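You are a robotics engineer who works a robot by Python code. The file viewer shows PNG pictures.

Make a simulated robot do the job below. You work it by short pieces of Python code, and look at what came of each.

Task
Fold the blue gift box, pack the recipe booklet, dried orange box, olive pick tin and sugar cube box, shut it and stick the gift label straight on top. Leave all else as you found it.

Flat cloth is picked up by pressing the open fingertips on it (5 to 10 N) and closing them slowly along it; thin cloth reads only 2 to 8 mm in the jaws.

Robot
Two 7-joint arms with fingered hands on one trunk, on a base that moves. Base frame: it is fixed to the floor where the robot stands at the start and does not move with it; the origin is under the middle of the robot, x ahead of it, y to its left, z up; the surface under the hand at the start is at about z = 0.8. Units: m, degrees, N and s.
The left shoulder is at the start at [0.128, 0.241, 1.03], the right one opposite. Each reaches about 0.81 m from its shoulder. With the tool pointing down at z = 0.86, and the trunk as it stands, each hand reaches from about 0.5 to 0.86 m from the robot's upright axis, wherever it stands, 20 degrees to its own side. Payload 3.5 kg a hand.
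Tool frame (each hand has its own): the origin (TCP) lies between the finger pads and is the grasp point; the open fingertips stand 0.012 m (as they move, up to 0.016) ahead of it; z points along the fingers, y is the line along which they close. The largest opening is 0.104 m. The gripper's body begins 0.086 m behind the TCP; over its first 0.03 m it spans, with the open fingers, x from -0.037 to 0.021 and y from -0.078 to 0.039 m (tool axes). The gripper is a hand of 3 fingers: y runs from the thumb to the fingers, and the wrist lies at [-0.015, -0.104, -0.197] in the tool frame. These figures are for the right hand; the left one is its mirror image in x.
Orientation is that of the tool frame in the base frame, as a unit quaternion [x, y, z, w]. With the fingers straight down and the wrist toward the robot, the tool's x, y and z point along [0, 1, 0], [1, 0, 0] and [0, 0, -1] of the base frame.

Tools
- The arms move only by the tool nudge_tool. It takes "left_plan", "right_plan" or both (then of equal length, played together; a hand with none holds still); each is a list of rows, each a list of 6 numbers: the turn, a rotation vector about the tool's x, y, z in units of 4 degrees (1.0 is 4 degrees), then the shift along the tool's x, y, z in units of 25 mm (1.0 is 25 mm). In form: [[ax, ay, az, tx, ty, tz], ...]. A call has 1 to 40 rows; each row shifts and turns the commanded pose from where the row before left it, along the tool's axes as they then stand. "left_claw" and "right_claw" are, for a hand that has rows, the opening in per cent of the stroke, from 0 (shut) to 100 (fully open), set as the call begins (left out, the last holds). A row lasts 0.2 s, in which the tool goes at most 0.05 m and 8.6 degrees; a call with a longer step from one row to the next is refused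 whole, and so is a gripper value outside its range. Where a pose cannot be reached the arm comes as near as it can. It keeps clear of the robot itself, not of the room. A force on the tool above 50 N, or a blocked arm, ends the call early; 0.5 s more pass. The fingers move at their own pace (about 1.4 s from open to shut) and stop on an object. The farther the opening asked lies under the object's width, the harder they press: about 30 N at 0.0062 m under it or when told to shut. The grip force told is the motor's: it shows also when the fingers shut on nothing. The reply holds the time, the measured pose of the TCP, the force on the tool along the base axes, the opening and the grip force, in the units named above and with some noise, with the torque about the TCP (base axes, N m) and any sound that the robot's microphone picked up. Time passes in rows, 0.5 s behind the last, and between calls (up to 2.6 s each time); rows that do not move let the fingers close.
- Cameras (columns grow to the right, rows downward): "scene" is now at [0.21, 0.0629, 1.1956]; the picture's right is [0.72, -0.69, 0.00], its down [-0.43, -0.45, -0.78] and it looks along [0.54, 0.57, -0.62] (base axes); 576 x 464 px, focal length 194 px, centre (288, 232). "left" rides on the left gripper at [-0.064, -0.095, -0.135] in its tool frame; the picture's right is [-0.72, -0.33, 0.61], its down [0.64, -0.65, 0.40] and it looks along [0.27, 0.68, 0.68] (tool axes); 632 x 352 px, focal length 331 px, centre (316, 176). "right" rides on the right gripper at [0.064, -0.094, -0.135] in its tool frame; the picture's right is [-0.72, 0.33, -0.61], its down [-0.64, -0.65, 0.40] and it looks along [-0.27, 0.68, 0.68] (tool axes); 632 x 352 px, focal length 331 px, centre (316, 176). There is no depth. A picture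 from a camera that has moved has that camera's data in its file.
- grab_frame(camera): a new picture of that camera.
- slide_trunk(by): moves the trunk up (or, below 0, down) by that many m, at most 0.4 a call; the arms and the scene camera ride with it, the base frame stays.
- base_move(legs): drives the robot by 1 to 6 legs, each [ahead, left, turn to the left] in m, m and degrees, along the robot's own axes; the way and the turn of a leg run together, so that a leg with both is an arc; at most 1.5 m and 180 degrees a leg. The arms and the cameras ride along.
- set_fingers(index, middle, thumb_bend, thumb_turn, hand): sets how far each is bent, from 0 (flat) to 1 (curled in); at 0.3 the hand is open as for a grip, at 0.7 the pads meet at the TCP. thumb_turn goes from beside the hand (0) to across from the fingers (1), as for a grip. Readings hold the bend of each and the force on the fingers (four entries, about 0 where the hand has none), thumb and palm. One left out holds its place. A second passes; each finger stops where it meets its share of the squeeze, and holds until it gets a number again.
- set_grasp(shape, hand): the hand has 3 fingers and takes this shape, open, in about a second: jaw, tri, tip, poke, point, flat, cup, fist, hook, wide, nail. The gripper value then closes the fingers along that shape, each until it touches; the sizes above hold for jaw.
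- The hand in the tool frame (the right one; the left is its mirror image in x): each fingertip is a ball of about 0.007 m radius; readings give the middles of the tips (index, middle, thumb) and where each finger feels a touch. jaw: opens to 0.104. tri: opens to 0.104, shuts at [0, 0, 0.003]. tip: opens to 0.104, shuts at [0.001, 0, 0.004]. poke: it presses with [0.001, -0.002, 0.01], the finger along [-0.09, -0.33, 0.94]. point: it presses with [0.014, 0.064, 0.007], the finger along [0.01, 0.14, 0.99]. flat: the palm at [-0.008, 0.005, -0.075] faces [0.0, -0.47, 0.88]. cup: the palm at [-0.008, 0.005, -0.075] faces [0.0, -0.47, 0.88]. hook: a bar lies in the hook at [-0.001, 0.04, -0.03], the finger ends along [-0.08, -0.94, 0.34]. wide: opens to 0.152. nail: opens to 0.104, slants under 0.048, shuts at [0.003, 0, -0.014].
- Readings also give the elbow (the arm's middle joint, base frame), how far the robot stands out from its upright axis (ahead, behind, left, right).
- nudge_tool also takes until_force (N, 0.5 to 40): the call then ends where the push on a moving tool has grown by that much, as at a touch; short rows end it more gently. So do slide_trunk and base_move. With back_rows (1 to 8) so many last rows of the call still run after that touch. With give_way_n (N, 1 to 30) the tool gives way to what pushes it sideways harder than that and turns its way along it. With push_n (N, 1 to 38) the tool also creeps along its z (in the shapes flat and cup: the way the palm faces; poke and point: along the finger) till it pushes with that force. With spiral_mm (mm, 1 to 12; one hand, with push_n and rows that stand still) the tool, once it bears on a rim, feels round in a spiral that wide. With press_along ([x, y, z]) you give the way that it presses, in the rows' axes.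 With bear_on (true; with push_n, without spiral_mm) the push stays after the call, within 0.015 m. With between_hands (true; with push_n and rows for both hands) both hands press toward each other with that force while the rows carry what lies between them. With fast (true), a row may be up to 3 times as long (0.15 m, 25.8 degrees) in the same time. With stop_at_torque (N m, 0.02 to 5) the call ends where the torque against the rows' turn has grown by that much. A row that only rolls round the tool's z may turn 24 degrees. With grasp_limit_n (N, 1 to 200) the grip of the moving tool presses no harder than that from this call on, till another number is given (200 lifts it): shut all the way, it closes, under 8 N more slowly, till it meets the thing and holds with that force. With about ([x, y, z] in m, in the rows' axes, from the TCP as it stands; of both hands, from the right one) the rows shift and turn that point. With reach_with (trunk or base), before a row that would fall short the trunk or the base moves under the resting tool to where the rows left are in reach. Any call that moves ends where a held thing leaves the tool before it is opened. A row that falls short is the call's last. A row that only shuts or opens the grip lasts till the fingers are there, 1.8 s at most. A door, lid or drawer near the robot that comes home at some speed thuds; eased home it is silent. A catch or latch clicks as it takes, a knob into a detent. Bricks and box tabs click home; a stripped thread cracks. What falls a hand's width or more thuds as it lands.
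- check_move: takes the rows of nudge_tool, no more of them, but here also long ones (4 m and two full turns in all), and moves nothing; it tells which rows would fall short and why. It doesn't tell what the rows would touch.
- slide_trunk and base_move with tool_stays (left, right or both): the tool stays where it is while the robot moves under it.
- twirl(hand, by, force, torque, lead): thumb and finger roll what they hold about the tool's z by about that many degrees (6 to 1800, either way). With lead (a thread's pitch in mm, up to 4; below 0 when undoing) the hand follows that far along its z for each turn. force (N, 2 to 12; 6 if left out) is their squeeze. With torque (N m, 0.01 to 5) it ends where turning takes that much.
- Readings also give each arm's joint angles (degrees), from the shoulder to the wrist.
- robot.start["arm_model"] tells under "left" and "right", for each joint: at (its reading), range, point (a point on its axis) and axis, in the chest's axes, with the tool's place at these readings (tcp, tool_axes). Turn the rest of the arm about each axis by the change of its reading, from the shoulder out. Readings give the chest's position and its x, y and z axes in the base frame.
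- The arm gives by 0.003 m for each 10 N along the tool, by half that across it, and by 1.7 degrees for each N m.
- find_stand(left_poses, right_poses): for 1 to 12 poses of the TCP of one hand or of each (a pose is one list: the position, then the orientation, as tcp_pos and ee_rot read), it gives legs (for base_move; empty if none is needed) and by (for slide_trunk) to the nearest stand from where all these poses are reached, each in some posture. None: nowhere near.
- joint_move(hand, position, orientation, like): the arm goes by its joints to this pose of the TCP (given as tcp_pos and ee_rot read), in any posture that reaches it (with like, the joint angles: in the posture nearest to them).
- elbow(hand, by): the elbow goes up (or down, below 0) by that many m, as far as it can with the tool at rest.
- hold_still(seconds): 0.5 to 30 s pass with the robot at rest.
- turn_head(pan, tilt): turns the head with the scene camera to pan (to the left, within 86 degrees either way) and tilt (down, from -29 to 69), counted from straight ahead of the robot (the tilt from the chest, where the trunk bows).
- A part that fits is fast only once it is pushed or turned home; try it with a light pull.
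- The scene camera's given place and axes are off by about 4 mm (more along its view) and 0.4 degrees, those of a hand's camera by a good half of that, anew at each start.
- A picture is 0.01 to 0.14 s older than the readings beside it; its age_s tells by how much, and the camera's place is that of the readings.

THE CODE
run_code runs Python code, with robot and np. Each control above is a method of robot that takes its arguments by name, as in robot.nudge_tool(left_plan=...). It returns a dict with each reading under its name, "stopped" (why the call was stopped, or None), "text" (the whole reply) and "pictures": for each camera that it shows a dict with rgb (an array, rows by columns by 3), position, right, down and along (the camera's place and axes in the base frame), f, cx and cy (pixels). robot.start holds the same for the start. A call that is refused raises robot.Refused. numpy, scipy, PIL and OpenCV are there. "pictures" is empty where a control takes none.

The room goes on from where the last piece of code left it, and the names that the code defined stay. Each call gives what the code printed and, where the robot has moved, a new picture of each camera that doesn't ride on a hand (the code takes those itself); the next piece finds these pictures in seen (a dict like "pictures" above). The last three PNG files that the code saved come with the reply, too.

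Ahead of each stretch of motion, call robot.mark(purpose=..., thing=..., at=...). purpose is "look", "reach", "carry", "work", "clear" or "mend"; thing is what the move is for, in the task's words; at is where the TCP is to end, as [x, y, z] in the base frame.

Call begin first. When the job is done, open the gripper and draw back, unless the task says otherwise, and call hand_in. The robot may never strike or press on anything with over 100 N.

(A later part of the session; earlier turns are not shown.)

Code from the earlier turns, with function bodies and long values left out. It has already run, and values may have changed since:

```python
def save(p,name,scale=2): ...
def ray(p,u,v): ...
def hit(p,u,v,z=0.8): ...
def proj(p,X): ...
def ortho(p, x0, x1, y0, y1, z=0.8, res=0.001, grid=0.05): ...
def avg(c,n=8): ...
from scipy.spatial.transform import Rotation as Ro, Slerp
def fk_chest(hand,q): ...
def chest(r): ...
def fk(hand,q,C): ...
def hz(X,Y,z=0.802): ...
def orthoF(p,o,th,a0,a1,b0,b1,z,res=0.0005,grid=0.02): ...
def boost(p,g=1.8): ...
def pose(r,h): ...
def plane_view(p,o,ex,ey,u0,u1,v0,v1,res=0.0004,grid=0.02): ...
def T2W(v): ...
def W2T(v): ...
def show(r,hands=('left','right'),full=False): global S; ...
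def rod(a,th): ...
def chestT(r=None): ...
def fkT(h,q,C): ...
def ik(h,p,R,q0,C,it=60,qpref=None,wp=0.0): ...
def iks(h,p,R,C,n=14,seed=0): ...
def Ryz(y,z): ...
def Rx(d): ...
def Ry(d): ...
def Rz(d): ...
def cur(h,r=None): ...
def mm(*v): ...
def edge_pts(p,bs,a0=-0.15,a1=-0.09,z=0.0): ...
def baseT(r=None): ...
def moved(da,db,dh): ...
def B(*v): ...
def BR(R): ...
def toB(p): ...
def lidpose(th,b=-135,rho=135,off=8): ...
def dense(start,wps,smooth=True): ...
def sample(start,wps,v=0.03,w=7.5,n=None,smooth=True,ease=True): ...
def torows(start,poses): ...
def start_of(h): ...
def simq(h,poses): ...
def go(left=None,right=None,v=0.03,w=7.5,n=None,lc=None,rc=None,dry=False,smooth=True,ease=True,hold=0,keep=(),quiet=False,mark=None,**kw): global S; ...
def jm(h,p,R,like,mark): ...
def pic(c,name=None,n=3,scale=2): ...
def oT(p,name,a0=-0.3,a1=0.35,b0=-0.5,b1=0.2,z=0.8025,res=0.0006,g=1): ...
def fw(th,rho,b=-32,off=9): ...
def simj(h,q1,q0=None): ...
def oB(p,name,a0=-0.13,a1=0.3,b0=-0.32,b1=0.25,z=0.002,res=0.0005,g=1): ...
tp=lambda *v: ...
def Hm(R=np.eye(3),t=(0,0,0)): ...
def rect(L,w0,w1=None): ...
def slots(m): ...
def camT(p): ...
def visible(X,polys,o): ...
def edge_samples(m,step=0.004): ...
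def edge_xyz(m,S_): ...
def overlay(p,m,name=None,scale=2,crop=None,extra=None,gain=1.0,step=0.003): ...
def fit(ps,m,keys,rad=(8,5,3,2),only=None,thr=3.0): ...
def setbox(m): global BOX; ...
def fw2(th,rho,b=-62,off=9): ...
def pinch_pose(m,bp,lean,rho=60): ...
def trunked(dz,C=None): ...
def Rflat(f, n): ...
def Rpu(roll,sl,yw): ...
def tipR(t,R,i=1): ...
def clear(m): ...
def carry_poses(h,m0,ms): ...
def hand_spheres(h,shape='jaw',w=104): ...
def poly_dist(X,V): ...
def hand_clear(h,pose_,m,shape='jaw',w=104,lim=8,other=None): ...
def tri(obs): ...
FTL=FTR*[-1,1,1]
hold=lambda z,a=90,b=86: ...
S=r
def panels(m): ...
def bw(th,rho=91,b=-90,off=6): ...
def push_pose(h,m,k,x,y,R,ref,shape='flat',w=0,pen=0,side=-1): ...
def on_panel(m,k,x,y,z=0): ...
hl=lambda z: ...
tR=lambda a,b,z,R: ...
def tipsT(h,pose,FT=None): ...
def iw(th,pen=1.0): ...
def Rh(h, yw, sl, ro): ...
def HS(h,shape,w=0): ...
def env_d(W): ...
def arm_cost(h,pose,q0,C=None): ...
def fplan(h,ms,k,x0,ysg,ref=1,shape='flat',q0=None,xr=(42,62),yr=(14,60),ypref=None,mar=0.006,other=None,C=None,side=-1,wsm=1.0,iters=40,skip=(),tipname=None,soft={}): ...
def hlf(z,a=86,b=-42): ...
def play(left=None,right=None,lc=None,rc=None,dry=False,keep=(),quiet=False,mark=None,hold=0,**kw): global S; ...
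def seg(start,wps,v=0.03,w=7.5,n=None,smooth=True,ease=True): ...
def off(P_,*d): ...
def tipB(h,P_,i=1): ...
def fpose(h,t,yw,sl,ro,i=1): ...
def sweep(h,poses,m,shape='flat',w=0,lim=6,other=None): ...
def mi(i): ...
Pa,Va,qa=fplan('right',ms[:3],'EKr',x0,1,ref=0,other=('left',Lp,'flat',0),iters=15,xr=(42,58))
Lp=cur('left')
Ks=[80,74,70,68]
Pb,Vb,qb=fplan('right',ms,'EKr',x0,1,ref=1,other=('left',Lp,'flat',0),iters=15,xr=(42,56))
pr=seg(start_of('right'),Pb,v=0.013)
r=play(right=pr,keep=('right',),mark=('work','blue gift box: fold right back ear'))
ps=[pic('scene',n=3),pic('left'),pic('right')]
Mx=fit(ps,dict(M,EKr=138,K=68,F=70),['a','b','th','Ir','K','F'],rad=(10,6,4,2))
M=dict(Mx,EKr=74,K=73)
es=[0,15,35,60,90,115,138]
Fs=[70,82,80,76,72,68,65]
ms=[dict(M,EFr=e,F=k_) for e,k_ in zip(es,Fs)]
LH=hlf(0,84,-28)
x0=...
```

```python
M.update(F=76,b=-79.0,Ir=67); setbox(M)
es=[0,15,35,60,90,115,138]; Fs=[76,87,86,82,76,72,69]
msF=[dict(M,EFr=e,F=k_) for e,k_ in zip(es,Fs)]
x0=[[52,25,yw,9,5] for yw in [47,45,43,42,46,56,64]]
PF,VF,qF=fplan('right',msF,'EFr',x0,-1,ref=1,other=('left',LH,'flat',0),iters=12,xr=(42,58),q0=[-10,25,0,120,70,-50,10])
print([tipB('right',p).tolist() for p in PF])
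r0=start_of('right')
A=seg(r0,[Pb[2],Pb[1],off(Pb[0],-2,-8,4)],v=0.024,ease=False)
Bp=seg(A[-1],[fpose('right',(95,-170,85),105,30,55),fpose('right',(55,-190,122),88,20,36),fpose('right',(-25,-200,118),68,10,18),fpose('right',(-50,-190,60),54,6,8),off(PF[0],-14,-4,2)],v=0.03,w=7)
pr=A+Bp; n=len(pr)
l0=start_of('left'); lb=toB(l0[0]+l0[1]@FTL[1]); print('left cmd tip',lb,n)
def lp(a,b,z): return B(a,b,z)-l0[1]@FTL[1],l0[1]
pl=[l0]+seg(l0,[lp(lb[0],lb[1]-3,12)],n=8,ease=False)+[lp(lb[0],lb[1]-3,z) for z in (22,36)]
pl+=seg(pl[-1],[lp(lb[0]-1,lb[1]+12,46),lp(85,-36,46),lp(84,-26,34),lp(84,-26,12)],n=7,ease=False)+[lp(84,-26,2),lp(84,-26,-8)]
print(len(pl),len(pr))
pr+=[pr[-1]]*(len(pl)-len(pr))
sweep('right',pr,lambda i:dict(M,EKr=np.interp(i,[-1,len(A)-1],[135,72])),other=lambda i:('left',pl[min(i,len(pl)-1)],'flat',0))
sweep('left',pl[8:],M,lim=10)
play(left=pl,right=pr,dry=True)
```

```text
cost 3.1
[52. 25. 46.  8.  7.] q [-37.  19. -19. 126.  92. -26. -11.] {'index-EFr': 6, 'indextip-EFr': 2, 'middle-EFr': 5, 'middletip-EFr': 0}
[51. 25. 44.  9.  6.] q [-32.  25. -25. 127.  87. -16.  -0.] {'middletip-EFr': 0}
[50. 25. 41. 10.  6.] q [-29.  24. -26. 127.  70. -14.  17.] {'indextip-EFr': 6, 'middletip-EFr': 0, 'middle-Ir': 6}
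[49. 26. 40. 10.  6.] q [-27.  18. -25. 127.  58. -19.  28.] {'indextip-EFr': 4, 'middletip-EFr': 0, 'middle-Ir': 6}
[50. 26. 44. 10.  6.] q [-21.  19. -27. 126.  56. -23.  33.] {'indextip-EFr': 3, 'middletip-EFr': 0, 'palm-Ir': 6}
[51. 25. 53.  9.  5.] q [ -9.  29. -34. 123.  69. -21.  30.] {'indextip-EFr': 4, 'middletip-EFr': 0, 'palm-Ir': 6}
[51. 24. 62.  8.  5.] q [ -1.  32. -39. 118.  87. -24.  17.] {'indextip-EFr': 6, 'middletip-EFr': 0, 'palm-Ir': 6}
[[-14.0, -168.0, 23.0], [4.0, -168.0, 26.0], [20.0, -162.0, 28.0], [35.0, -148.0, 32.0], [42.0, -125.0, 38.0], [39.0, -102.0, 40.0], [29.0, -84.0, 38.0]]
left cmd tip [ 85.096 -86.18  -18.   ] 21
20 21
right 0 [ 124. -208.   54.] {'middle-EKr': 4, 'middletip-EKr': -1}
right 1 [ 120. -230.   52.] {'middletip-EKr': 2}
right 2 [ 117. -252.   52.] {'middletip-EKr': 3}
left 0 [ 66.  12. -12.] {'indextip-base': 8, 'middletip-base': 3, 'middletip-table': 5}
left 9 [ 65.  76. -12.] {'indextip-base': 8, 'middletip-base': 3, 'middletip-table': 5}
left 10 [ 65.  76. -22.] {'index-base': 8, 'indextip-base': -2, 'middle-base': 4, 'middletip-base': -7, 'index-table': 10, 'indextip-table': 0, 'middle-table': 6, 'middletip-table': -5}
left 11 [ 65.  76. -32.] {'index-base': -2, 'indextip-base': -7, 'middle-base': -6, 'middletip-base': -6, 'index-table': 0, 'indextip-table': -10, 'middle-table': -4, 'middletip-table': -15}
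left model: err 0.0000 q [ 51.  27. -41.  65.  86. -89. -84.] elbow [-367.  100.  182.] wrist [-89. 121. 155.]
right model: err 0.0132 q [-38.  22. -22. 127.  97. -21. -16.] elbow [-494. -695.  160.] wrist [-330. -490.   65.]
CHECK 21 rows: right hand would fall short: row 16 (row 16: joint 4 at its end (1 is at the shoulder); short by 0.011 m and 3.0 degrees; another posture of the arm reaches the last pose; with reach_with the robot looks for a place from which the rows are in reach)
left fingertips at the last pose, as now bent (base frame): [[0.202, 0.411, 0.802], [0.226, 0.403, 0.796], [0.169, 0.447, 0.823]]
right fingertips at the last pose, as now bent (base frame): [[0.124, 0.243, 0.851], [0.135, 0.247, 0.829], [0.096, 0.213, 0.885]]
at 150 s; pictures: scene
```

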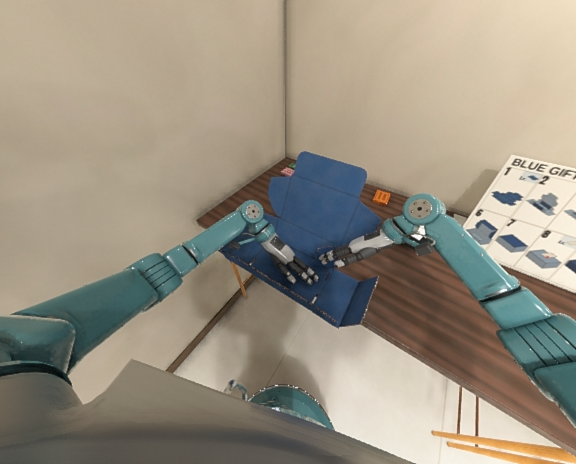

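```python
x0=[[52,25,yw,8,5] for yw in [54,48,43,42,46,55,63]]
PF,VF,qF=fplan('right',msF,'EFr',x0,-1,ref=1,other=('left',LH,'flat',0),iters=5,xr=(42,58),q0=[-10,25,0,120,70,-50,10])
Bp=seg(A[-1],[fpose('right',(95,-170,85),106,27,52),fpose('right',(50,-190,116),96,12,30),fpose('right',(-22,-200,104),82,2,12),fpose('right',(-42,-190,50),66,2,6),off(PF[0],-12,-4,1)],v=0.03,w=7)
pr=A+Bp
while len(pl)<len(pr): pl=pl[:1]+pl
pr+=[pr[-1]]*(len(pl)-len(pr))
sweep('right',pr,lambda i:dict(M,EKr=np.interp(i,[-1,len(A)-1],[135,72])),other=lambda i:('left',pl[min(i,len(pl)-1)],'flat',0))
r=play(left=pl,right=pr,keep=('left',),mark=('reach','blue gift box: right front ear','right'))
ps=[pic('scene',n=3),pic('left'),pic('right')]
Mx=fit(ps,dict(M),['a','b','th','Ir','K','EKr'],rad=(12,8,5,3,2))
overlay(ps[0],Mx,'s.png',4,(200,130,500,420)); overlay(ps[1],Mx,'l.png',2); overlay(ps[2],Mx,'r.png',2)
```

```text
cost 3.1
[51. 25. 46.  7.  7.] q [-38.  12. -15. 125.  90. -33. -12.] {'index-EFr': 6, 'indextip-EFr': 2, 'middle-EFr': 5, 'middletip-EFr': 0}
[51. 25. 44.  8.  6.] q [-34.  18. -19. 126.  87. -25.  -3.] {'middletip-EFr': 0}
[50. 26. 42.  9.  6.] q [-31.  21. -23. 127.  75. -18.  11.] {'indextip-EFr': 6, 'middletip-EFr': 0, 'middle-Ir': 6}
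[49. 26. 40. 10.  6.] q [-28.  16. -23. 127.  61. -21.  23.] {'indextip-EFr': 4, 'middletip-EFr': 0, 'middle-Ir': 6}
[50. 26. 44. 10.  6.] q [-22.  17. -26. 126.  59. -23.  28.] {'indextip-EFr': 3, 'middletip-EFr': 0, 'palm-Ir': 6}
[51. 25. 53.  8.  5.] q [-11.  27. -32. 122.  73. -22.  24.] {'indextip-EFr': 4, 'middletip-EFr': 0, 'palm-Ir': 6}
[51. 24. 61.  7.  5.] q [ -4.  29. -35. 117.  89. -27.  12.] {'indextip-EFr': 6, 'middletip-EFr': 0, 'palm-Ir': 6}
right 0 [ 124. -208.   54.] {'middle-EKr': 4, 'middletip-EKr': -1}
right 1 [ 120. -230.   52.] {'middletip-EKr': 2}
right 2 [ 117. -252.   52.] {'middletip-EKr': 3}
t 155.9 stopped: None
left T [-109.7   -3.5  -26.9] y [ 0.1  -0.99  0.12] z [-0.07 -0.12 -0.99] F [0.1 0.8 8.6] w 0.0 gf 0.1 ff [0.7, 7.9, 0.0, 0.0, 0.0, 0.0]
   q [49.7, 26.5, -38.5, 64.9, 86.2, -90.2, -84.6] elbowT [-367.  101.  177.] tipsT [[-110.1, -97.6, 10.7], [-87.4, -106.9, 7.3], [-140.2, -57.6, 29.7]]
right T [-295.3 -270.    40.4] y [ 0.94  0.34 -0.05] z [-0.34  0.93 -0.16] F [ 0.2 -0.7  0.4] w 0.096 gf 0.1 ff [0.0, 0.1, 0.0, 0.1, 0.0, 0.0]
   q [-35.7, 26.1, -24.7, 126.1, 103.5, -17.7, -20.3] elbowT [-472. -706.  158.] tipsT [[-197.1, -259.4, 49.7], [-189.6, -254.4, 26.4], [-226.9, -287.7, 84.4]]
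   * left_touch [[-0.0107, 0.0957, -0.0174], [0.0106, 0.1084, -0.0183], None]
   * left joints allow a turn about the tool's z of [90.0, -180.0]
   * right joints allow a turn about the tool's z of [0.0, -110.0]
{'a': -173.9, 'b': -73.6, 'th': 1.6, 'Ir': 309.0, 'K': 63.1, 'EKr': 74.0} n 2237 med 0.3
at 156 s; pictures: scene, s.png, l.png, r.png
```

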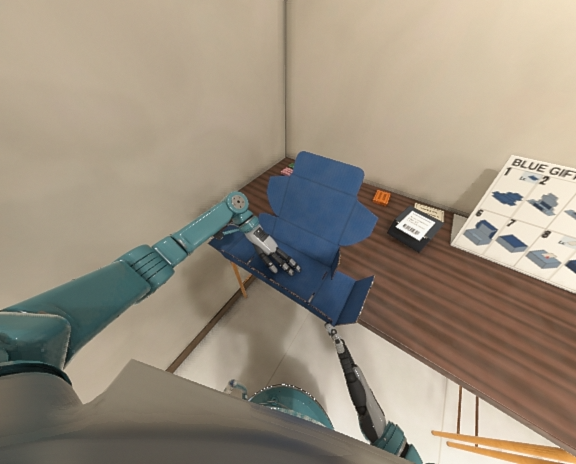

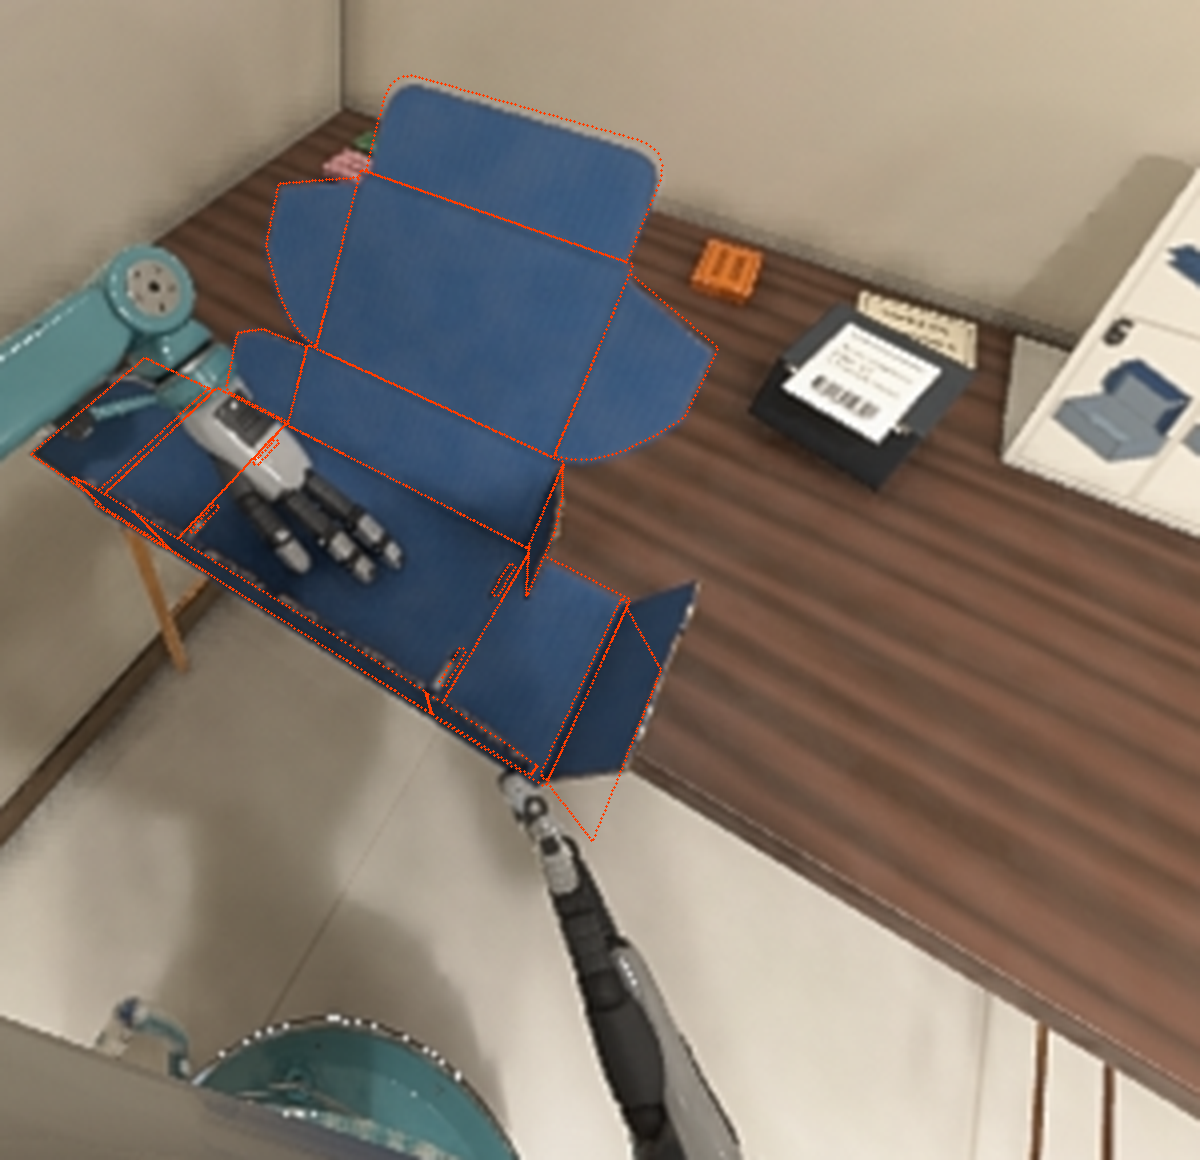

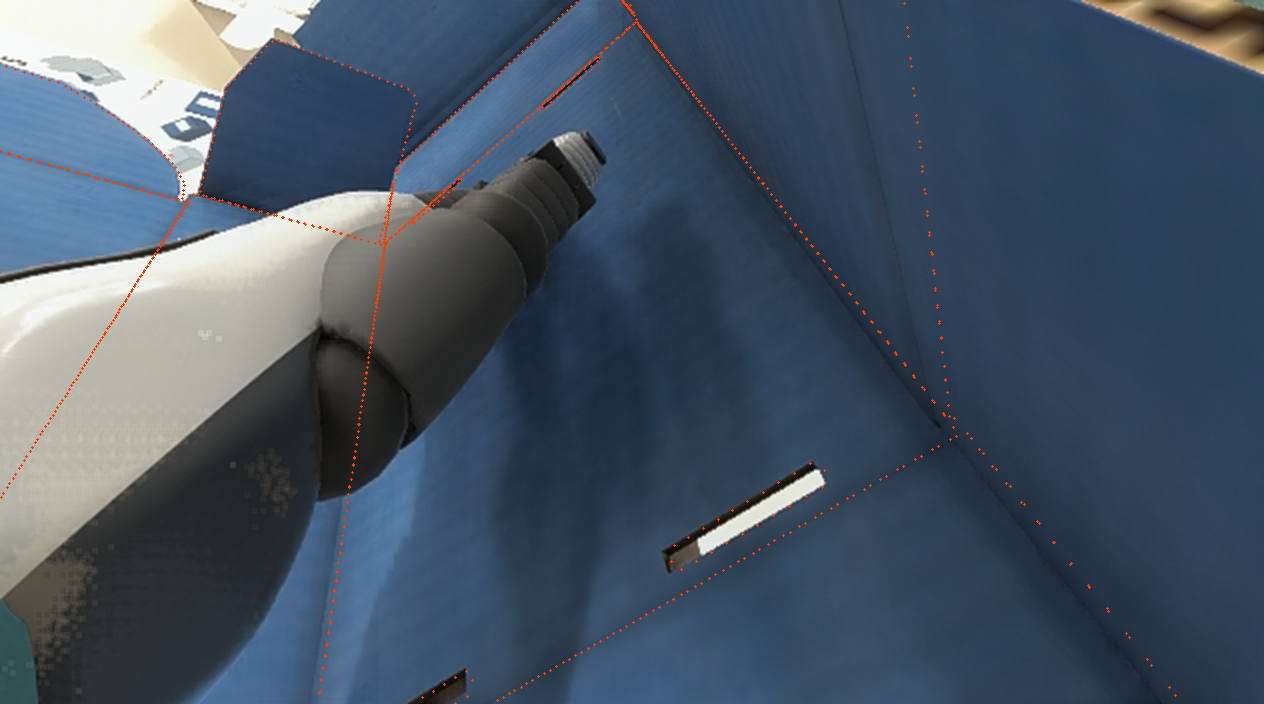

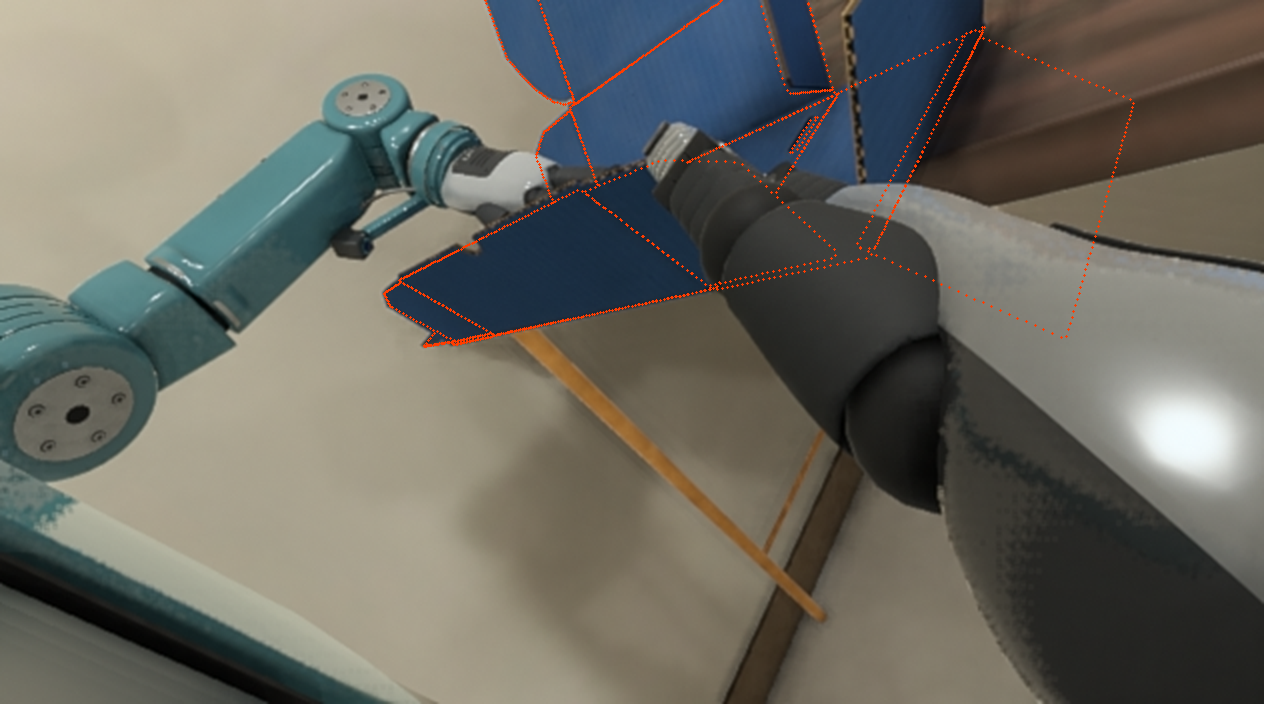

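```python
M=fit(ps,dict(Mx,Ir=70,F=79),['a','b','th','Ir','K','EKr'],rad=(4,3,2)); setbox(M)
es=[0,15,35,60,90,115,138]; Fs=[79,88,88,84,78,74,72]
msF=[dict(M,EFr=e,F=k_) for e,k_ in zip(es,Fs)]
x0=[[52,y,yw,8,5] for yw,y in zip([50,47,43,42,46,55,63],[24,24,24,24,24,24,24])]
PF,VF,qF=fplan('right',msF,'EFr',x0,-1,ref=1,other=('left',cur('left'),'flat',0),iters=8,xr=(42,58))
pr=seg(start_of('right'),PF,v=0.011)
r=play(right=pr,keep=('right',),mark=('work','blue gift box: fold right front ear'))
show(r,('left',))
ps=[pic('scene',n=3),pic('left'),pic('right')]
Mx=fit(ps,dict(M,EFr=135,F=73),['a','b','th','K','EFr'],rad=(6,4,3,2))
overlay(ps[0],Mx,'s.png',4,(200,130,500,420)); overlay(ps[1],Mx,'l.png',2); overlay(ps[2],Mx,'r.png',2)
```

```text
{'a': -174.0, 'b': -72.8, 'th': 1.6, 'Ir': 71.4, 'K': 63.0, 'EKr': 73.4} n 2300 med 0.3
cost 4.2
[50. 24. 47. 10.  6.] q [-27.  34. -34. 127.  87.  -8.   4.] {'index-EFr': 6, 'indextip-EFr': 3, 'middle-EFr': 4, 'middletip-EFr': 0}
[49. 24. 45. 10.  6.] q [-32.  23. -24. 128.  76. -19.  10.] {'indextip-EFr': 7, 'middletip-EFr': 0}
[46. 25. 43. 12.  6.] q [-31.  16. -21. 129.  64. -25.  20.] {'indextip-EFr': 6, 'middletip-EFr': 0, 'middle-Ir': 6}
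[45. 26. 42. 13.  7.] q [-30.  11. -21. 130.  54. -30.  28.] {'indextip-EFr': 3, 'middletip-EFr': 0, 'middle-Ir': 6}
[47. 25. 43. 11.  6.] q [-24.  13. -25. 126.  54. -27.  30.] {'indextip-EFr': 2, 'middletip-EFr': 0, 'palm-Ir': 6}
[49. 24. 52.  9.  6.] q [-13.  23. -31. 123.  64. -24.  30.] {'indextip-EFr': 4, 'middletip-EFr': 0, 'palm-Ir': 6}
[50. 24. 60.  8.  5.] q [ -4.  28. -37. 118.  80. -25.  20.] {'indextip-EFr': 4, 'middletip-EFr': 0, 'palm-Ir': 6}
t 158.9 stopped: None
right T [-237.8 -197.9   53.5] y [ 0.84  0.54 -0.08] z [-0.55  0.82 -0.15] F [0.  0.1 0. ] w 0.096 gf 0.1 ff [0.1, 0.8, 0.0, 0.0, 0.1, 0.1]
   q [-7.6, 23.8, -31.6, 118.6, 78.0, -30.7, 19.3] elbowT [-369. -654.   95.] tipsT [[-144.3, -164.9, 59.7], [-136.5, -159.7, 36.8], [-165.8, -199.2, 95.2]]
   * left_touch [None, [0.011, 0.1064, -0.0162], None]
   * right_touch [None, [-0.0106, 0.1069, -0.0162], None]
   * right joints allow a turn about the tool's z of [150.0, 0.0]
t 158.9 stopped: None
left T [-109.1   -5.9  -25.3] y [ 0.1  -0.99  0.13] z [-0.06 -0.13 -0.99] F [-0.4 -1.8 11.7] w 0.0 gf 0.0 ff [0.0, 11.6, 0.1, 0.1, 0.0, 0.0]
   q [50.4, 27.3, -40.1, 65.1, 88.2, -89.3, -84.7] elbowT [-369.  102.  178.] tipsT [[-109.4, -98.5, 11.4], [-86.6, -106.3, 7.4], [-139.9, -59.4, 31.6]]
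   * left_touch [None, [0.011, 0.1064, -0.0162], None]
   * right_touch [None, [-0.0106, 0.1069, -0.0162], None]
   * right joints allow a turn about the tool's z of [150.0, 0.0]
{'a': -174.4, 'b': -71.8, 'th': 1.3, 'K': 63.1, 'EFr': 127.5} n 2004 med 0.31
at 159 s; pictures: scene, s.png, l.png, r.png
```

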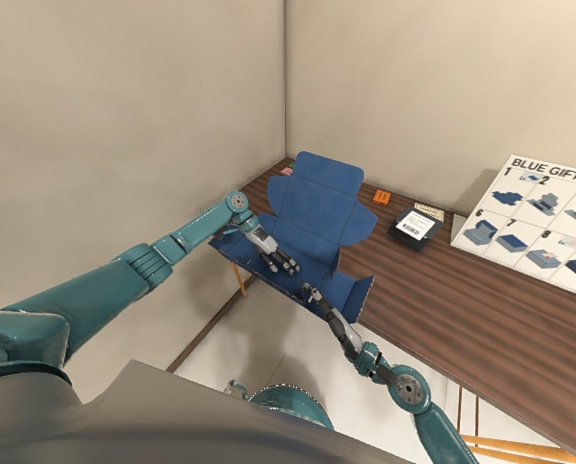

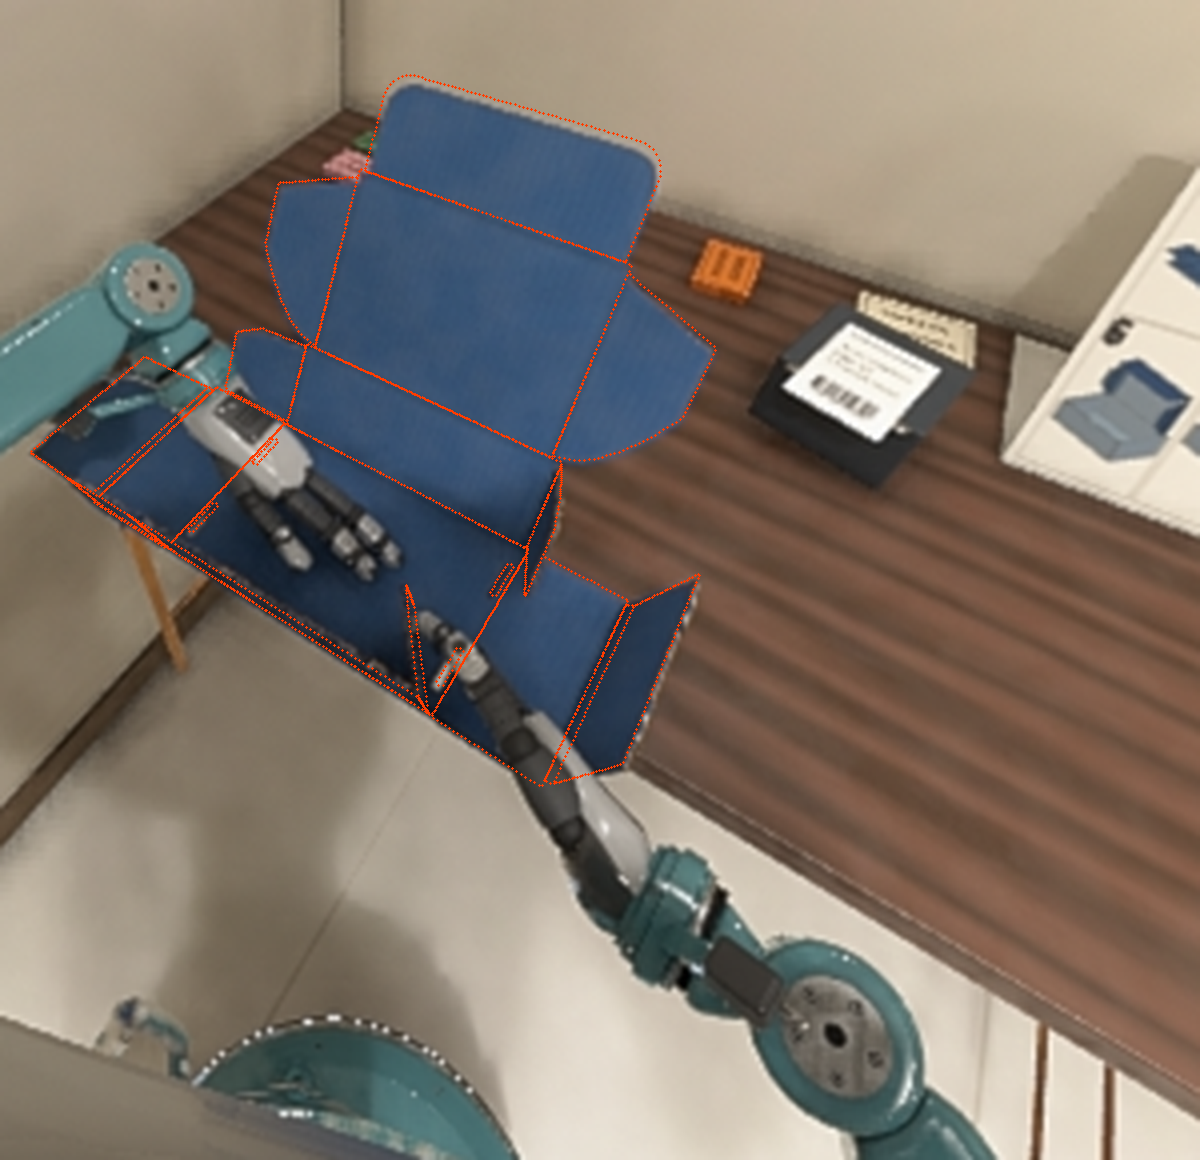

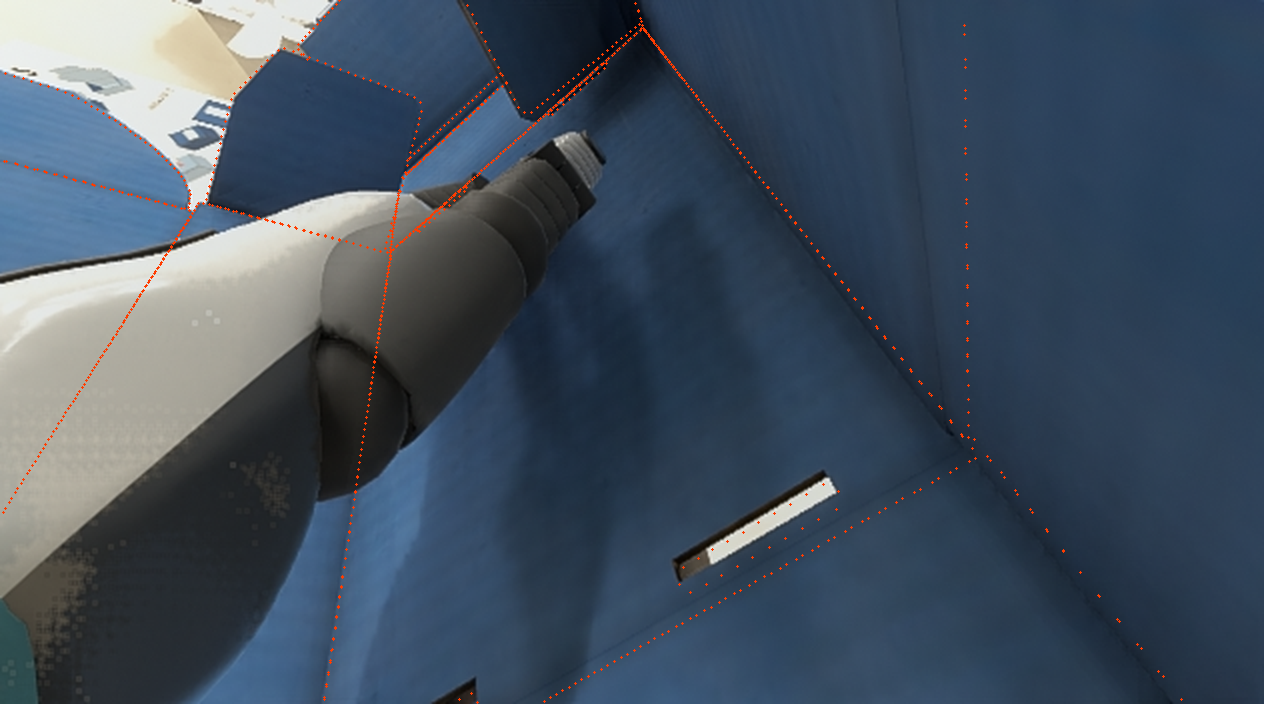

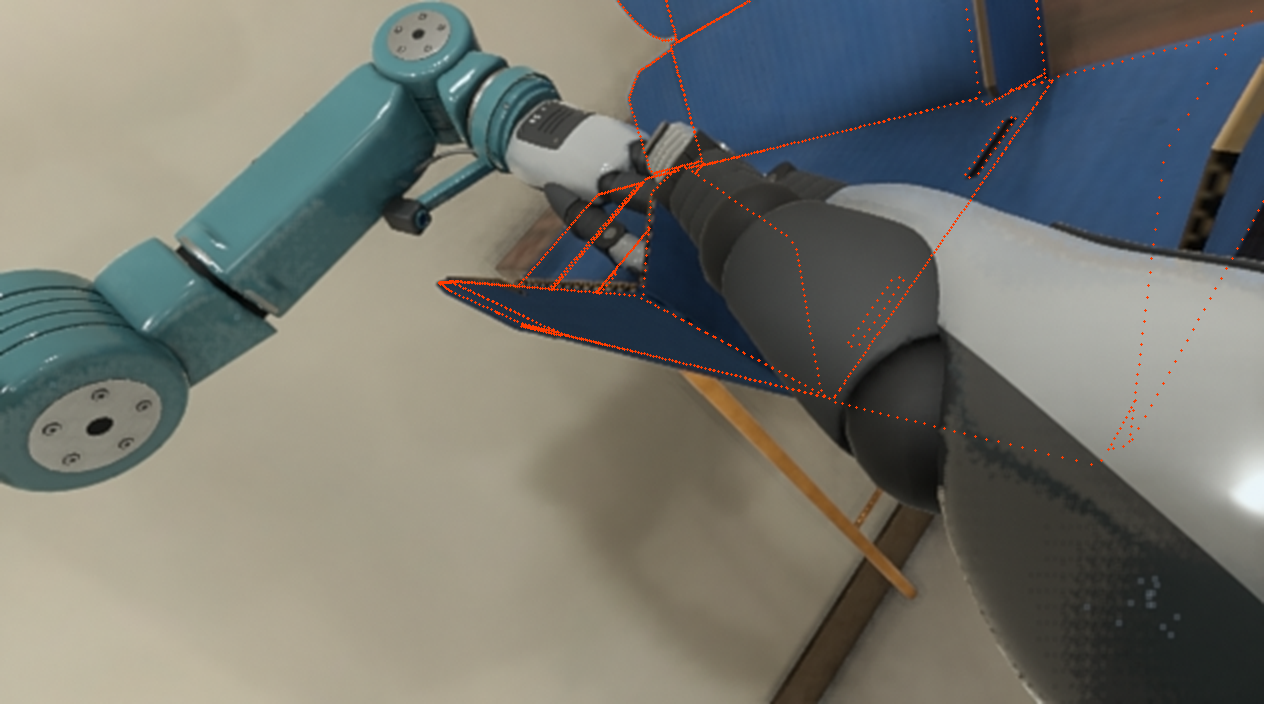

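```python
M=dict(Mx,EFr=71,F=77,Ir=71,a=-174.2,b=-72.5,th=1.5); setbox(M)
def Rj(h,t,psi=0):
    # jaw pointing toward the box middle, tilted t below the horizontal, thumb below/outside; psi: wrist swung toward the robot
    s=1 if h=='right' else -1; t=np.radians(t)
    return Rz(-s*psi)@Ryz([0,s*np.sin(t),np.cos(t)],[0,s*np.cos(t),-np.sin(t)])
def thumb_pose(h,m,x,a,t,psi,w=104,pen=1.0):
    n='r' if h=='right' else 'l'; y=(a-77)*(1 if h=='right' else -1)
    R=Rz(m['th'])@Rj(h,t,psi); ref=mm(0,-(w/2+7),2.5)
    N,X,r=HS(h,'jaw',w); th_=np.char.startswith(N,'thumb'); Wr=(X[th_]-ref)@R.T; PLs=panels(m)
    for d in np.arange(45,-5,-0.25):
        c=(PLs[1]['S'+n]@np.array([x,y,-d,1.]))[:3]/1000
        if min((poly_dist(c+Wr,PLs[0][k+n])-r[th_]-0.001).min() for k in 'SPI')<=0: break
    return (PLs[1]['S'+n]@np.array([x,y,-(d-pen),1.]))[:3]/1000-R@ref,R
def vpinch(h,m,d1,d2,a=77,pen=0):
    n='r' if h=='right' else 'l'; y=(a-77)*(1 if h=='right' else -1); s=1 if h=='right' else -1
    P1=on_panel(m,'S'+n,80-d1,y,-8.5); P2=on_panel(m,'I'+n,d2,y,-8); v=P2-P1; w=np.linalg.norm(v)*1000-14.5
    vb=v@Rz(m['th']); t=np.degrees(np.arctan2(s*vb[1],vb[2])); R=Rz(m['th'])@Rj(h,t)
    return ((P1+P2)/2-R@mm(0,0,3),R),w,t
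def ear_state(m,Sg,n='r'):
    e=np.interp(Sg,[0,55,88],[72,72,89]); return dict(m,**{'S'+n:Sg,'EF'+n:e,'EK'+n:e})
KN=[(0,66,24,2,26),(15,66,24,3,26),(30,62,28,6,25),(45,56,42,12,22),(60,48,60,20,15),(75,40,72,28,7),(89,33,77,36,0)]
q=np.array(S['right_joint angles']); Lp=cur('left'); TP=[]
for Sg,x,a,t,psi in KN:
    m_=ear_state(M,Sg); P_=thumb_pose('right',m_,x,a,t,psi); TP.append(P_)
    q,e,pts=ik('right',*P_,q,chestT(),60,wp=0.3); N,X,r_=HS('right','jaw',104)
    print(Sg,np.round(toB(P_[0]+P_[1]@mm(0,-59,2.5))),np.round(q),round(e,4),'wrist',np.round(pts[5]*1000),'env',round((env_d(P_[0]+X@P_[1].T)-r_).min()*1000),hand_clear('right',P_,m_,'jaw',104,9,('left',Lp,'flat',0)))
for ph in [75,90,110,130,150,165,180]:
    m_=dict(M,Sr=89,Ir=ph,EFr=90,EKr=90,F=np.interp(ph,[70,100],[80,87]),K=np.interp(ph,[70,100],[70,86])); d=np.interp(ph,[70,180],[47,55]); P_,w,t=vpinch('right',m_,d,d-3)
    q,e,pts=ik('right',*P_,q,chestT(),60,wp=0.3)
    print(ph,'w',round(w),'t',round(t),np.round(toB(P_[0])),np.round(q),round(e,4),hand_clear('right',P_,m_,'jaw',max(w,0),9,('left',Lp,'flat',0)))
```

```text
0 [  24. -185.  -17.] [ -13.   -9.    3.   88.  133.  -75. -135.] 0.0 wrist [-215. -446.  -54.] env 22 {'thumb-Sr': -1, 'thumbtip-Sr': -1, 'thumb-Pr': -1, 'thumbtip-Pr': -1, 'index-Ir': 6, 'thumb-Ir': 0, 'thumbtip-Ir': 2}
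15 [  24. -186.    6.] [ -15.   -8.    2.   96.  132.  -70. -131.] 0.0 wrist [-215. -448.  -27.] env 23 {'thumb-Sr': -1, 'thumbtip-Sr': -1, 'thumb-Pr': -1, 'thumbtip-Pr': -1, 'index-Ir': 7, 'thumb-Ir': 1, 'thumbtip-Ir': 1}
30 [  28. -177.   24.] [ -16.   -6.   -1.  102.  129.  -63. -127.] 0.0 wrist [-209. -442.    1.] env 27 {'thumb-Sr': -1, 'thumbtip-Sr': -1, 'thumb-Pr': -1, 'thumbtip-Pr': -1, 'thumb-Ir': 3, 'thumbtip-Ir': 3}
45 [  42. -164.   35.] [ -13.   -3.   -5.  107.  121.  -53. -117.] 0.0 wrist [-186. -432.   34.] env 30 {'thumb-Sr': 0, 'thumbtip-Sr': -1, 'thumb-Pr': 0, 'thumbtip-Pr': 0, 'middletip-Ir': 9, 'thumb-Ir': 5, 'thumbtip-Ir': 6}
60 [  60. -149.   39.] [  -4.    4.  -10.  108.  111.  -47. -100.] 0.0 wrist [-143. -421.   66.] env 25 {'thumbtip-EFr': 5, 'thumb-Sr': 3, 'thumbtip-Sr': -1, 'thumb-Pr': 5, 'thumbtip-Pr': 7, 'indextip-Ir': 6, 'middletip-Ir': 7}
75 [  72. -136.   38.] [  6.  10. -15. 106. 102. -46. -85.] 0.0 wrist [-103. -405.   93.] env 30 {'thumbtip-EFr': 4, 'thumb-Sr': 6, 'thumbtip-Sr': -1, 'indextip-Ir': 7, 'middletip-Ir': 8}
89 [  77. -127.   34.] [ 15.  14. -22. 103.  95. -48. -74.] 0.0 wrist [ -74. -385.  116.] env 26 {'thumbtip-EFr': 5, 'thumb-Sr': 8, 'thumbtip-Sr': -1}
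75 w 75 t 36 [  77. -105.   72.] [ 13.  14. -20. 101.  98. -50. -78.] 0.0 {'thumbtip-EKr': 8, 'thumbtip-EFr': 6, 'thumbtip-Sr': 0, 'indextip-Ir': -1, 'middletip-Ir': -1}
90 w 70 t 43 [  77. -102.   65.] [ 16.  17. -24. 104.  88. -48. -66.] 0.0 {'thumbtip-EKr': 6, 'thumbtip-EFr': 6, 'thumbtip-Sr': 0, 'indextip-Ir': -1, 'middletip-Ir': -1}
110 w 61 t 52 [  77. -100.   56.] [ 21.  21. -31. 107.  76. -48. -50.] 0.0 {'thumbtip-EKr': 5, 'thumbtip-EFr': 5, 'thumbtip-Sr': 0, 'indextip-Ir': 0, 'middletip-Ir': 0}
130 w 49 t 62 [  77. -101.   47.] [ 26.  22. -36. 109.  65. -52. -37.] 0.0 {'thumbtip-EKr': 5, 'thumbtip-EFr': 5, 'thumbtip-Sr': 0, 'indextip-Ir': 0, 'middletip-Ir': 0}
150 w 35 t 71 [  77. -106.   39.] [ 32.  23. -40. 109.  58. -59. -27.] 0.0 {'thumbtip-EKr': 5, 'thumbtip-EFr': 5, 'thumbtip-Sr': 0, 'indextip-Ir': 0, 'middletip-Ir': 0}
165 w 22 t 77 [  77. -111.   34.] [ 36.  23. -45. 109.  55. -63. -21.] 0.0 {'thumbtip-EKr': 5, 'thumbtip-EFr': 4, 'thumbtip-Sr': 0, 'indextip-Ir': 0, 'middletip-Ir': 0}
180 w 9 t 82 [  77. -117.   31.] [ 40.  24. -49. 109.  54. -65. -17.] 0.0 {'middletip-EKr': 3, 'thumbtip-EKr': 5, 'indextip-EFr': 3, 'thumbtip-EFr': 4, 'indextip-Sr': 6, 'middletip-Sr': 6, 'thumbtip-Sr': 0, 'indextip-Ir': 0, 'middletip-Ir': 0, 'thumbtip-Ir': 6}
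at 159 s; pictures: none, as the robot has not moved
```

```python
KN=[(0,70,24,2,26),(15,69,24,3,26),(30,64,28,6,25),(45,56,42,12,22),(60,48,60,20,15),(75,40,72,28,7),(89,33,77,36,0)]
TP=[thumb_pose('right',ear_state(M,Sg),x,a,t,psi) for Sg,x,a,t,psi in KN]
pre=off(TP[0],-14,-34,-2); print(toB(pre[0]))
A=seg(start_of('right'),[PF[5],PF[4],off(PF[3],0,-3,0)],v=0.022,ease=False)
w1=fpose('right',(2,-172,36),45,8,6); w2=fpose('right',(-28,-200,48),54,0,12)
from scipy.spatial.transform import Slerp
Rm=Slerp([0,1],Ro.from_matrix([w2[1],pre[1]]))(0.5).as_matrix()
Bp=seg(A[-1],[w1,w2,(B(-62,-250,42),Rm),pre],v=0.03,w=8.2)
pr=A+Bp
sweep('right',pr,lambda i:dict(M,EFr=np.interp(i,[-1,len(A)-1],[130,71])),lim=8)
print(hand_clear('right',pre,M,'jaw',104,15))
play(right=pr,dry=True)
```

```text
[   9.807 -223.395   42.551]
right 0 [ -63. -127.   55.] {'indextip-EFr': -2, 'middle-EFr': 7, 'middletip-EFr': -5, 'palm-Ir': 6}
right 1 [ -62. -130.   55.] {'indextip-EFr': 0, 'middletip-EFr': -3, 'palm-Ir': 6}
right 2 [ -65. -139.   55.] {'indextip-EFr': 5, 'middletip-EFr': 2, 'middle-Ir': 8, 'palm-Ir': 6}
right 3 [ -72. -155.   53.] {'middle-Ir': 4}
right 4 [ -84. -165.   52.] {'middle-Ir': 7}
right 10 [-102. -245.   43.] {'middletip-Ir': 7}
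{}
right model: err 0.0000 q [  3.  38. -56.  91.  24.  68.  -6.] elbow [-304. -691.  119.] wrist [-228. -485.  -54.]
CHECK 20 rows: every row is in reach
right fingertips at the last pose, as now bent (base frame): [[0.149, 0.194, 0.941], [0.17, 0.19, 0.951], [0.113, 0.182, 0.902]]
at 159 s; pictures: scene
```

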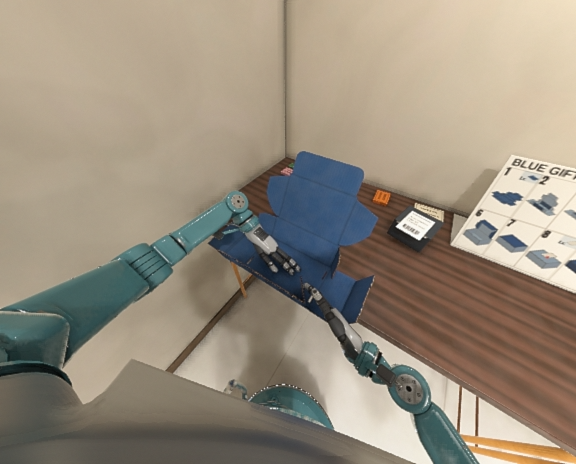

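```python
VP=[]
for ph in [75,90,110,130,150,165,180]:
    m_=dict(M,Sr=89,Ir=ph,EFr=90,EKr=90); d=np.interp(ph,[70,180],[47,55]); VP.append(vpinch('right',m_,d,d-3))
rest=seg(pre,TP+[v[0] for v in VP],v=0.04,w=8.4,ease=False)
print(len(pr),len(rest))
o=simq('right',pr+rest)
for q,pts in o[::2]: print(np.round(q),np.round(pts[3]*1000))
ck=robot.check_move(right_plan=torows(start_of('right'),(pr+rest)[:40])); print(ck['text']); print({k:v for k,v in ck.items() if k not in('text','pictures')})
```

```text
20 13
right model: err 0.0000 q [ 101.   28. -125.  109.   46.  -15.   41.] elbow [ -51. -551.  366.] wrist [ -76. -319.  212.]
[-12.  22. -30. 122.  69. -27.  26.] [-392. -654.   98.]
[-24.  15. -25. 127.  51. -26.  34.] [-461. -640.  111.]
[-28.  22. -26. 130.  56. -19.  31.] [-460. -680.  131.]
[ -5.  55. -63. 127.  65.  19.  31.] [-306. -763.  182.]
[ -1.  60. -70. 124.  51.  30.  35.] [-288. -773.  199.]
[ -4.  59. -66. 121.  47.  38.  25.] [-297. -772.  196.]
[ -5.  56. -63. 116.  43.  46.  17.] [-302. -765.  185.]
[ -4.  52. -60. 110.  38.  53.   9.] [-308. -752.  168.]
[ -2.  46. -58. 102.  32.  60.   2.] [-310. -730.  147.]
[  2.  39. -56.  93.  26.  66.  -4.] [-306. -699.  124.]
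[  7.  33. -56.  90.  24.  64.  -6.] [-297. -667.  107.]
[ 11.  38. -54. 107.  30.  38.  -6.] [-270. -683.  123.]
[ 30.  42. -63. 107.  29.  23.   9.] [-197. -672.  154.]
[ 54.  42. -83. 103.  24.  18.  27.] [-128. -646.  204.]
[ 64.  43. -92. 106.  24.   5.  33.] [-105. -640.  236.]
[  83.   38. -109.  109.   30.   -8.   39.] [ -69. -606.  294.]
[ 101.   28. -125.  109.   46.  -15.   41.] [ -51. -551.  366.]
every row is in reach
right fingertips at the last pose, as now bent (base frame): [[0.206, 0.412, 0.87], [0.226, 0.425, 0.867], [0.181, 0.367, 0.886]]
{'stopped': None, 'every row is in reach': '', 'right fingertips at the last pose, as now bent (base frame)': [[0.206, 0.412, 0.87], [0.226, 0.425, 0.867], [0.181, 0.367, 0.886]]}
at 159 s; pictures: scene
```

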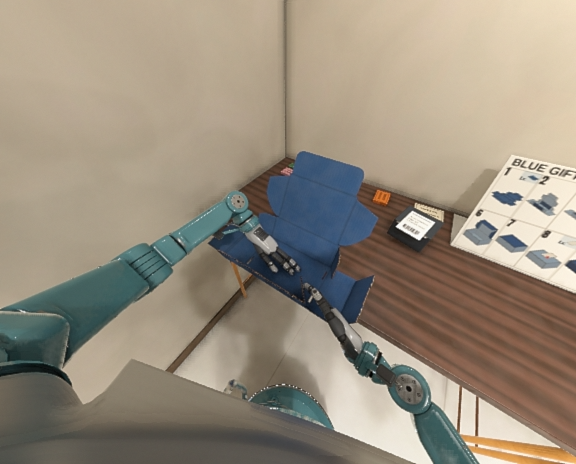

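```python
w1=fpose('right',(0,-168,36),46,8,6); w2=fpose('right',(-26,-200,48),60,-2,12)
Rm=Slerp([0,1],Ro.from_matrix([w2[1],pre[1]]))(0.5).as_matrix()
Bp=seg(A[-1],[w1,w2,(B(-58,-252,42),Rm),pre],v=0.03,w=8.2); pr=A+Bp
sweep('right',pr[3:],M,lim=6)
r=play(right=pr,mark=('reach','blue gift box: right side wall'))
r=robot.set_grasp(shape='jaw',hand='right'); show(r)
ps=[pic('scene',n=3),pic('left'),pic('right')]
Mx=fit(ps,dict(M),['a','b','th','K','EFr','EKr','Ir'],rad=(6,4,3,2))
overlay(ps[0],Mx,'s.png',4,(200,130,500,420)); overlay(ps[1],Mx,'l.png',2); overlay(ps[2],Mx,'r.png',2)
```

```text
right 0 [ -72. -155.   53.] {'middle-Ir': 4}
t 163.8 stopped: None
right T [-159.2 -296.1   43.2] y [0.01 0.03 1.  ] z [ 0.42  0.91 -0.04] F [ 0.3 -0.2 -0.2] w 0.096 gf 0.0 ff [0.1, 0.1, 0.1, 0.0, 0.0, 0.0]
   q [3.1, 37.6, -55.5, 91.3, 24.1, 67.6, -6.3] elbowT [-303. -691.  118.] tipsT [[-178.3, -311.1, 139.5], [-157.3, -315.1, 149.6], [-214.6, -319.5, 100.7]]
   * left_touch [None, [0.0109, 0.1058, -0.015], None]
   * right joints allow a turn about the tool's z of [160.0, -120.0]
t 164.7 stopped: None
left T [-109.1   -5.9  -25. ] y [ 0.1  -0.99  0.13] z [-0.06 -0.13 -0.99] F [-0.2 -1.3 11.9] w 0.0 gf 0.0 ff [0.0, 12.0, 0.0, 0.1, 0.0, 0.0]
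   q [50.4, 27.3, -40.1, 65.1, 88.3, -89.3, -84.7] elbowT [-369.  102.  178.] tipsT [[-109.6, -98.4, 11.9], [-86.6, -107.3, 6.9], [-140.2, -59.2, 31.9]]
right T [-159.3 -296.2   43.1] y [0.02 0.04 1.  ] z [ 0.42  0.91 -0.04] F [-0.7 -0.1  0.3] w 0.0993 gf 0.0 ff [0.1, 0.0, 0.0, 0.0, 0.0, 0.0]
   q [3.0, 37.6, -55.4, 91.5, 24.2, 67.4, -6.2] elbowT [-307. -690.  120.] tipsT [[-161.9, -288.6, 101.8], [-147.4, -294.7, 106.6], [-167.2, -291.0, -9.8]]
   * left_touch [None, [0.0109, 0.1058, -0.0151], None]
{'a': -173.7, 'b': -68.7, 'th': 0.8, 'K': 63.0, 'EFr': 68.2, 'EKr': 72.4, 'Ir': 67.8} n 1781 med 0.29
at 165 s; pictures: scene, s.png, l.png, r.png
```

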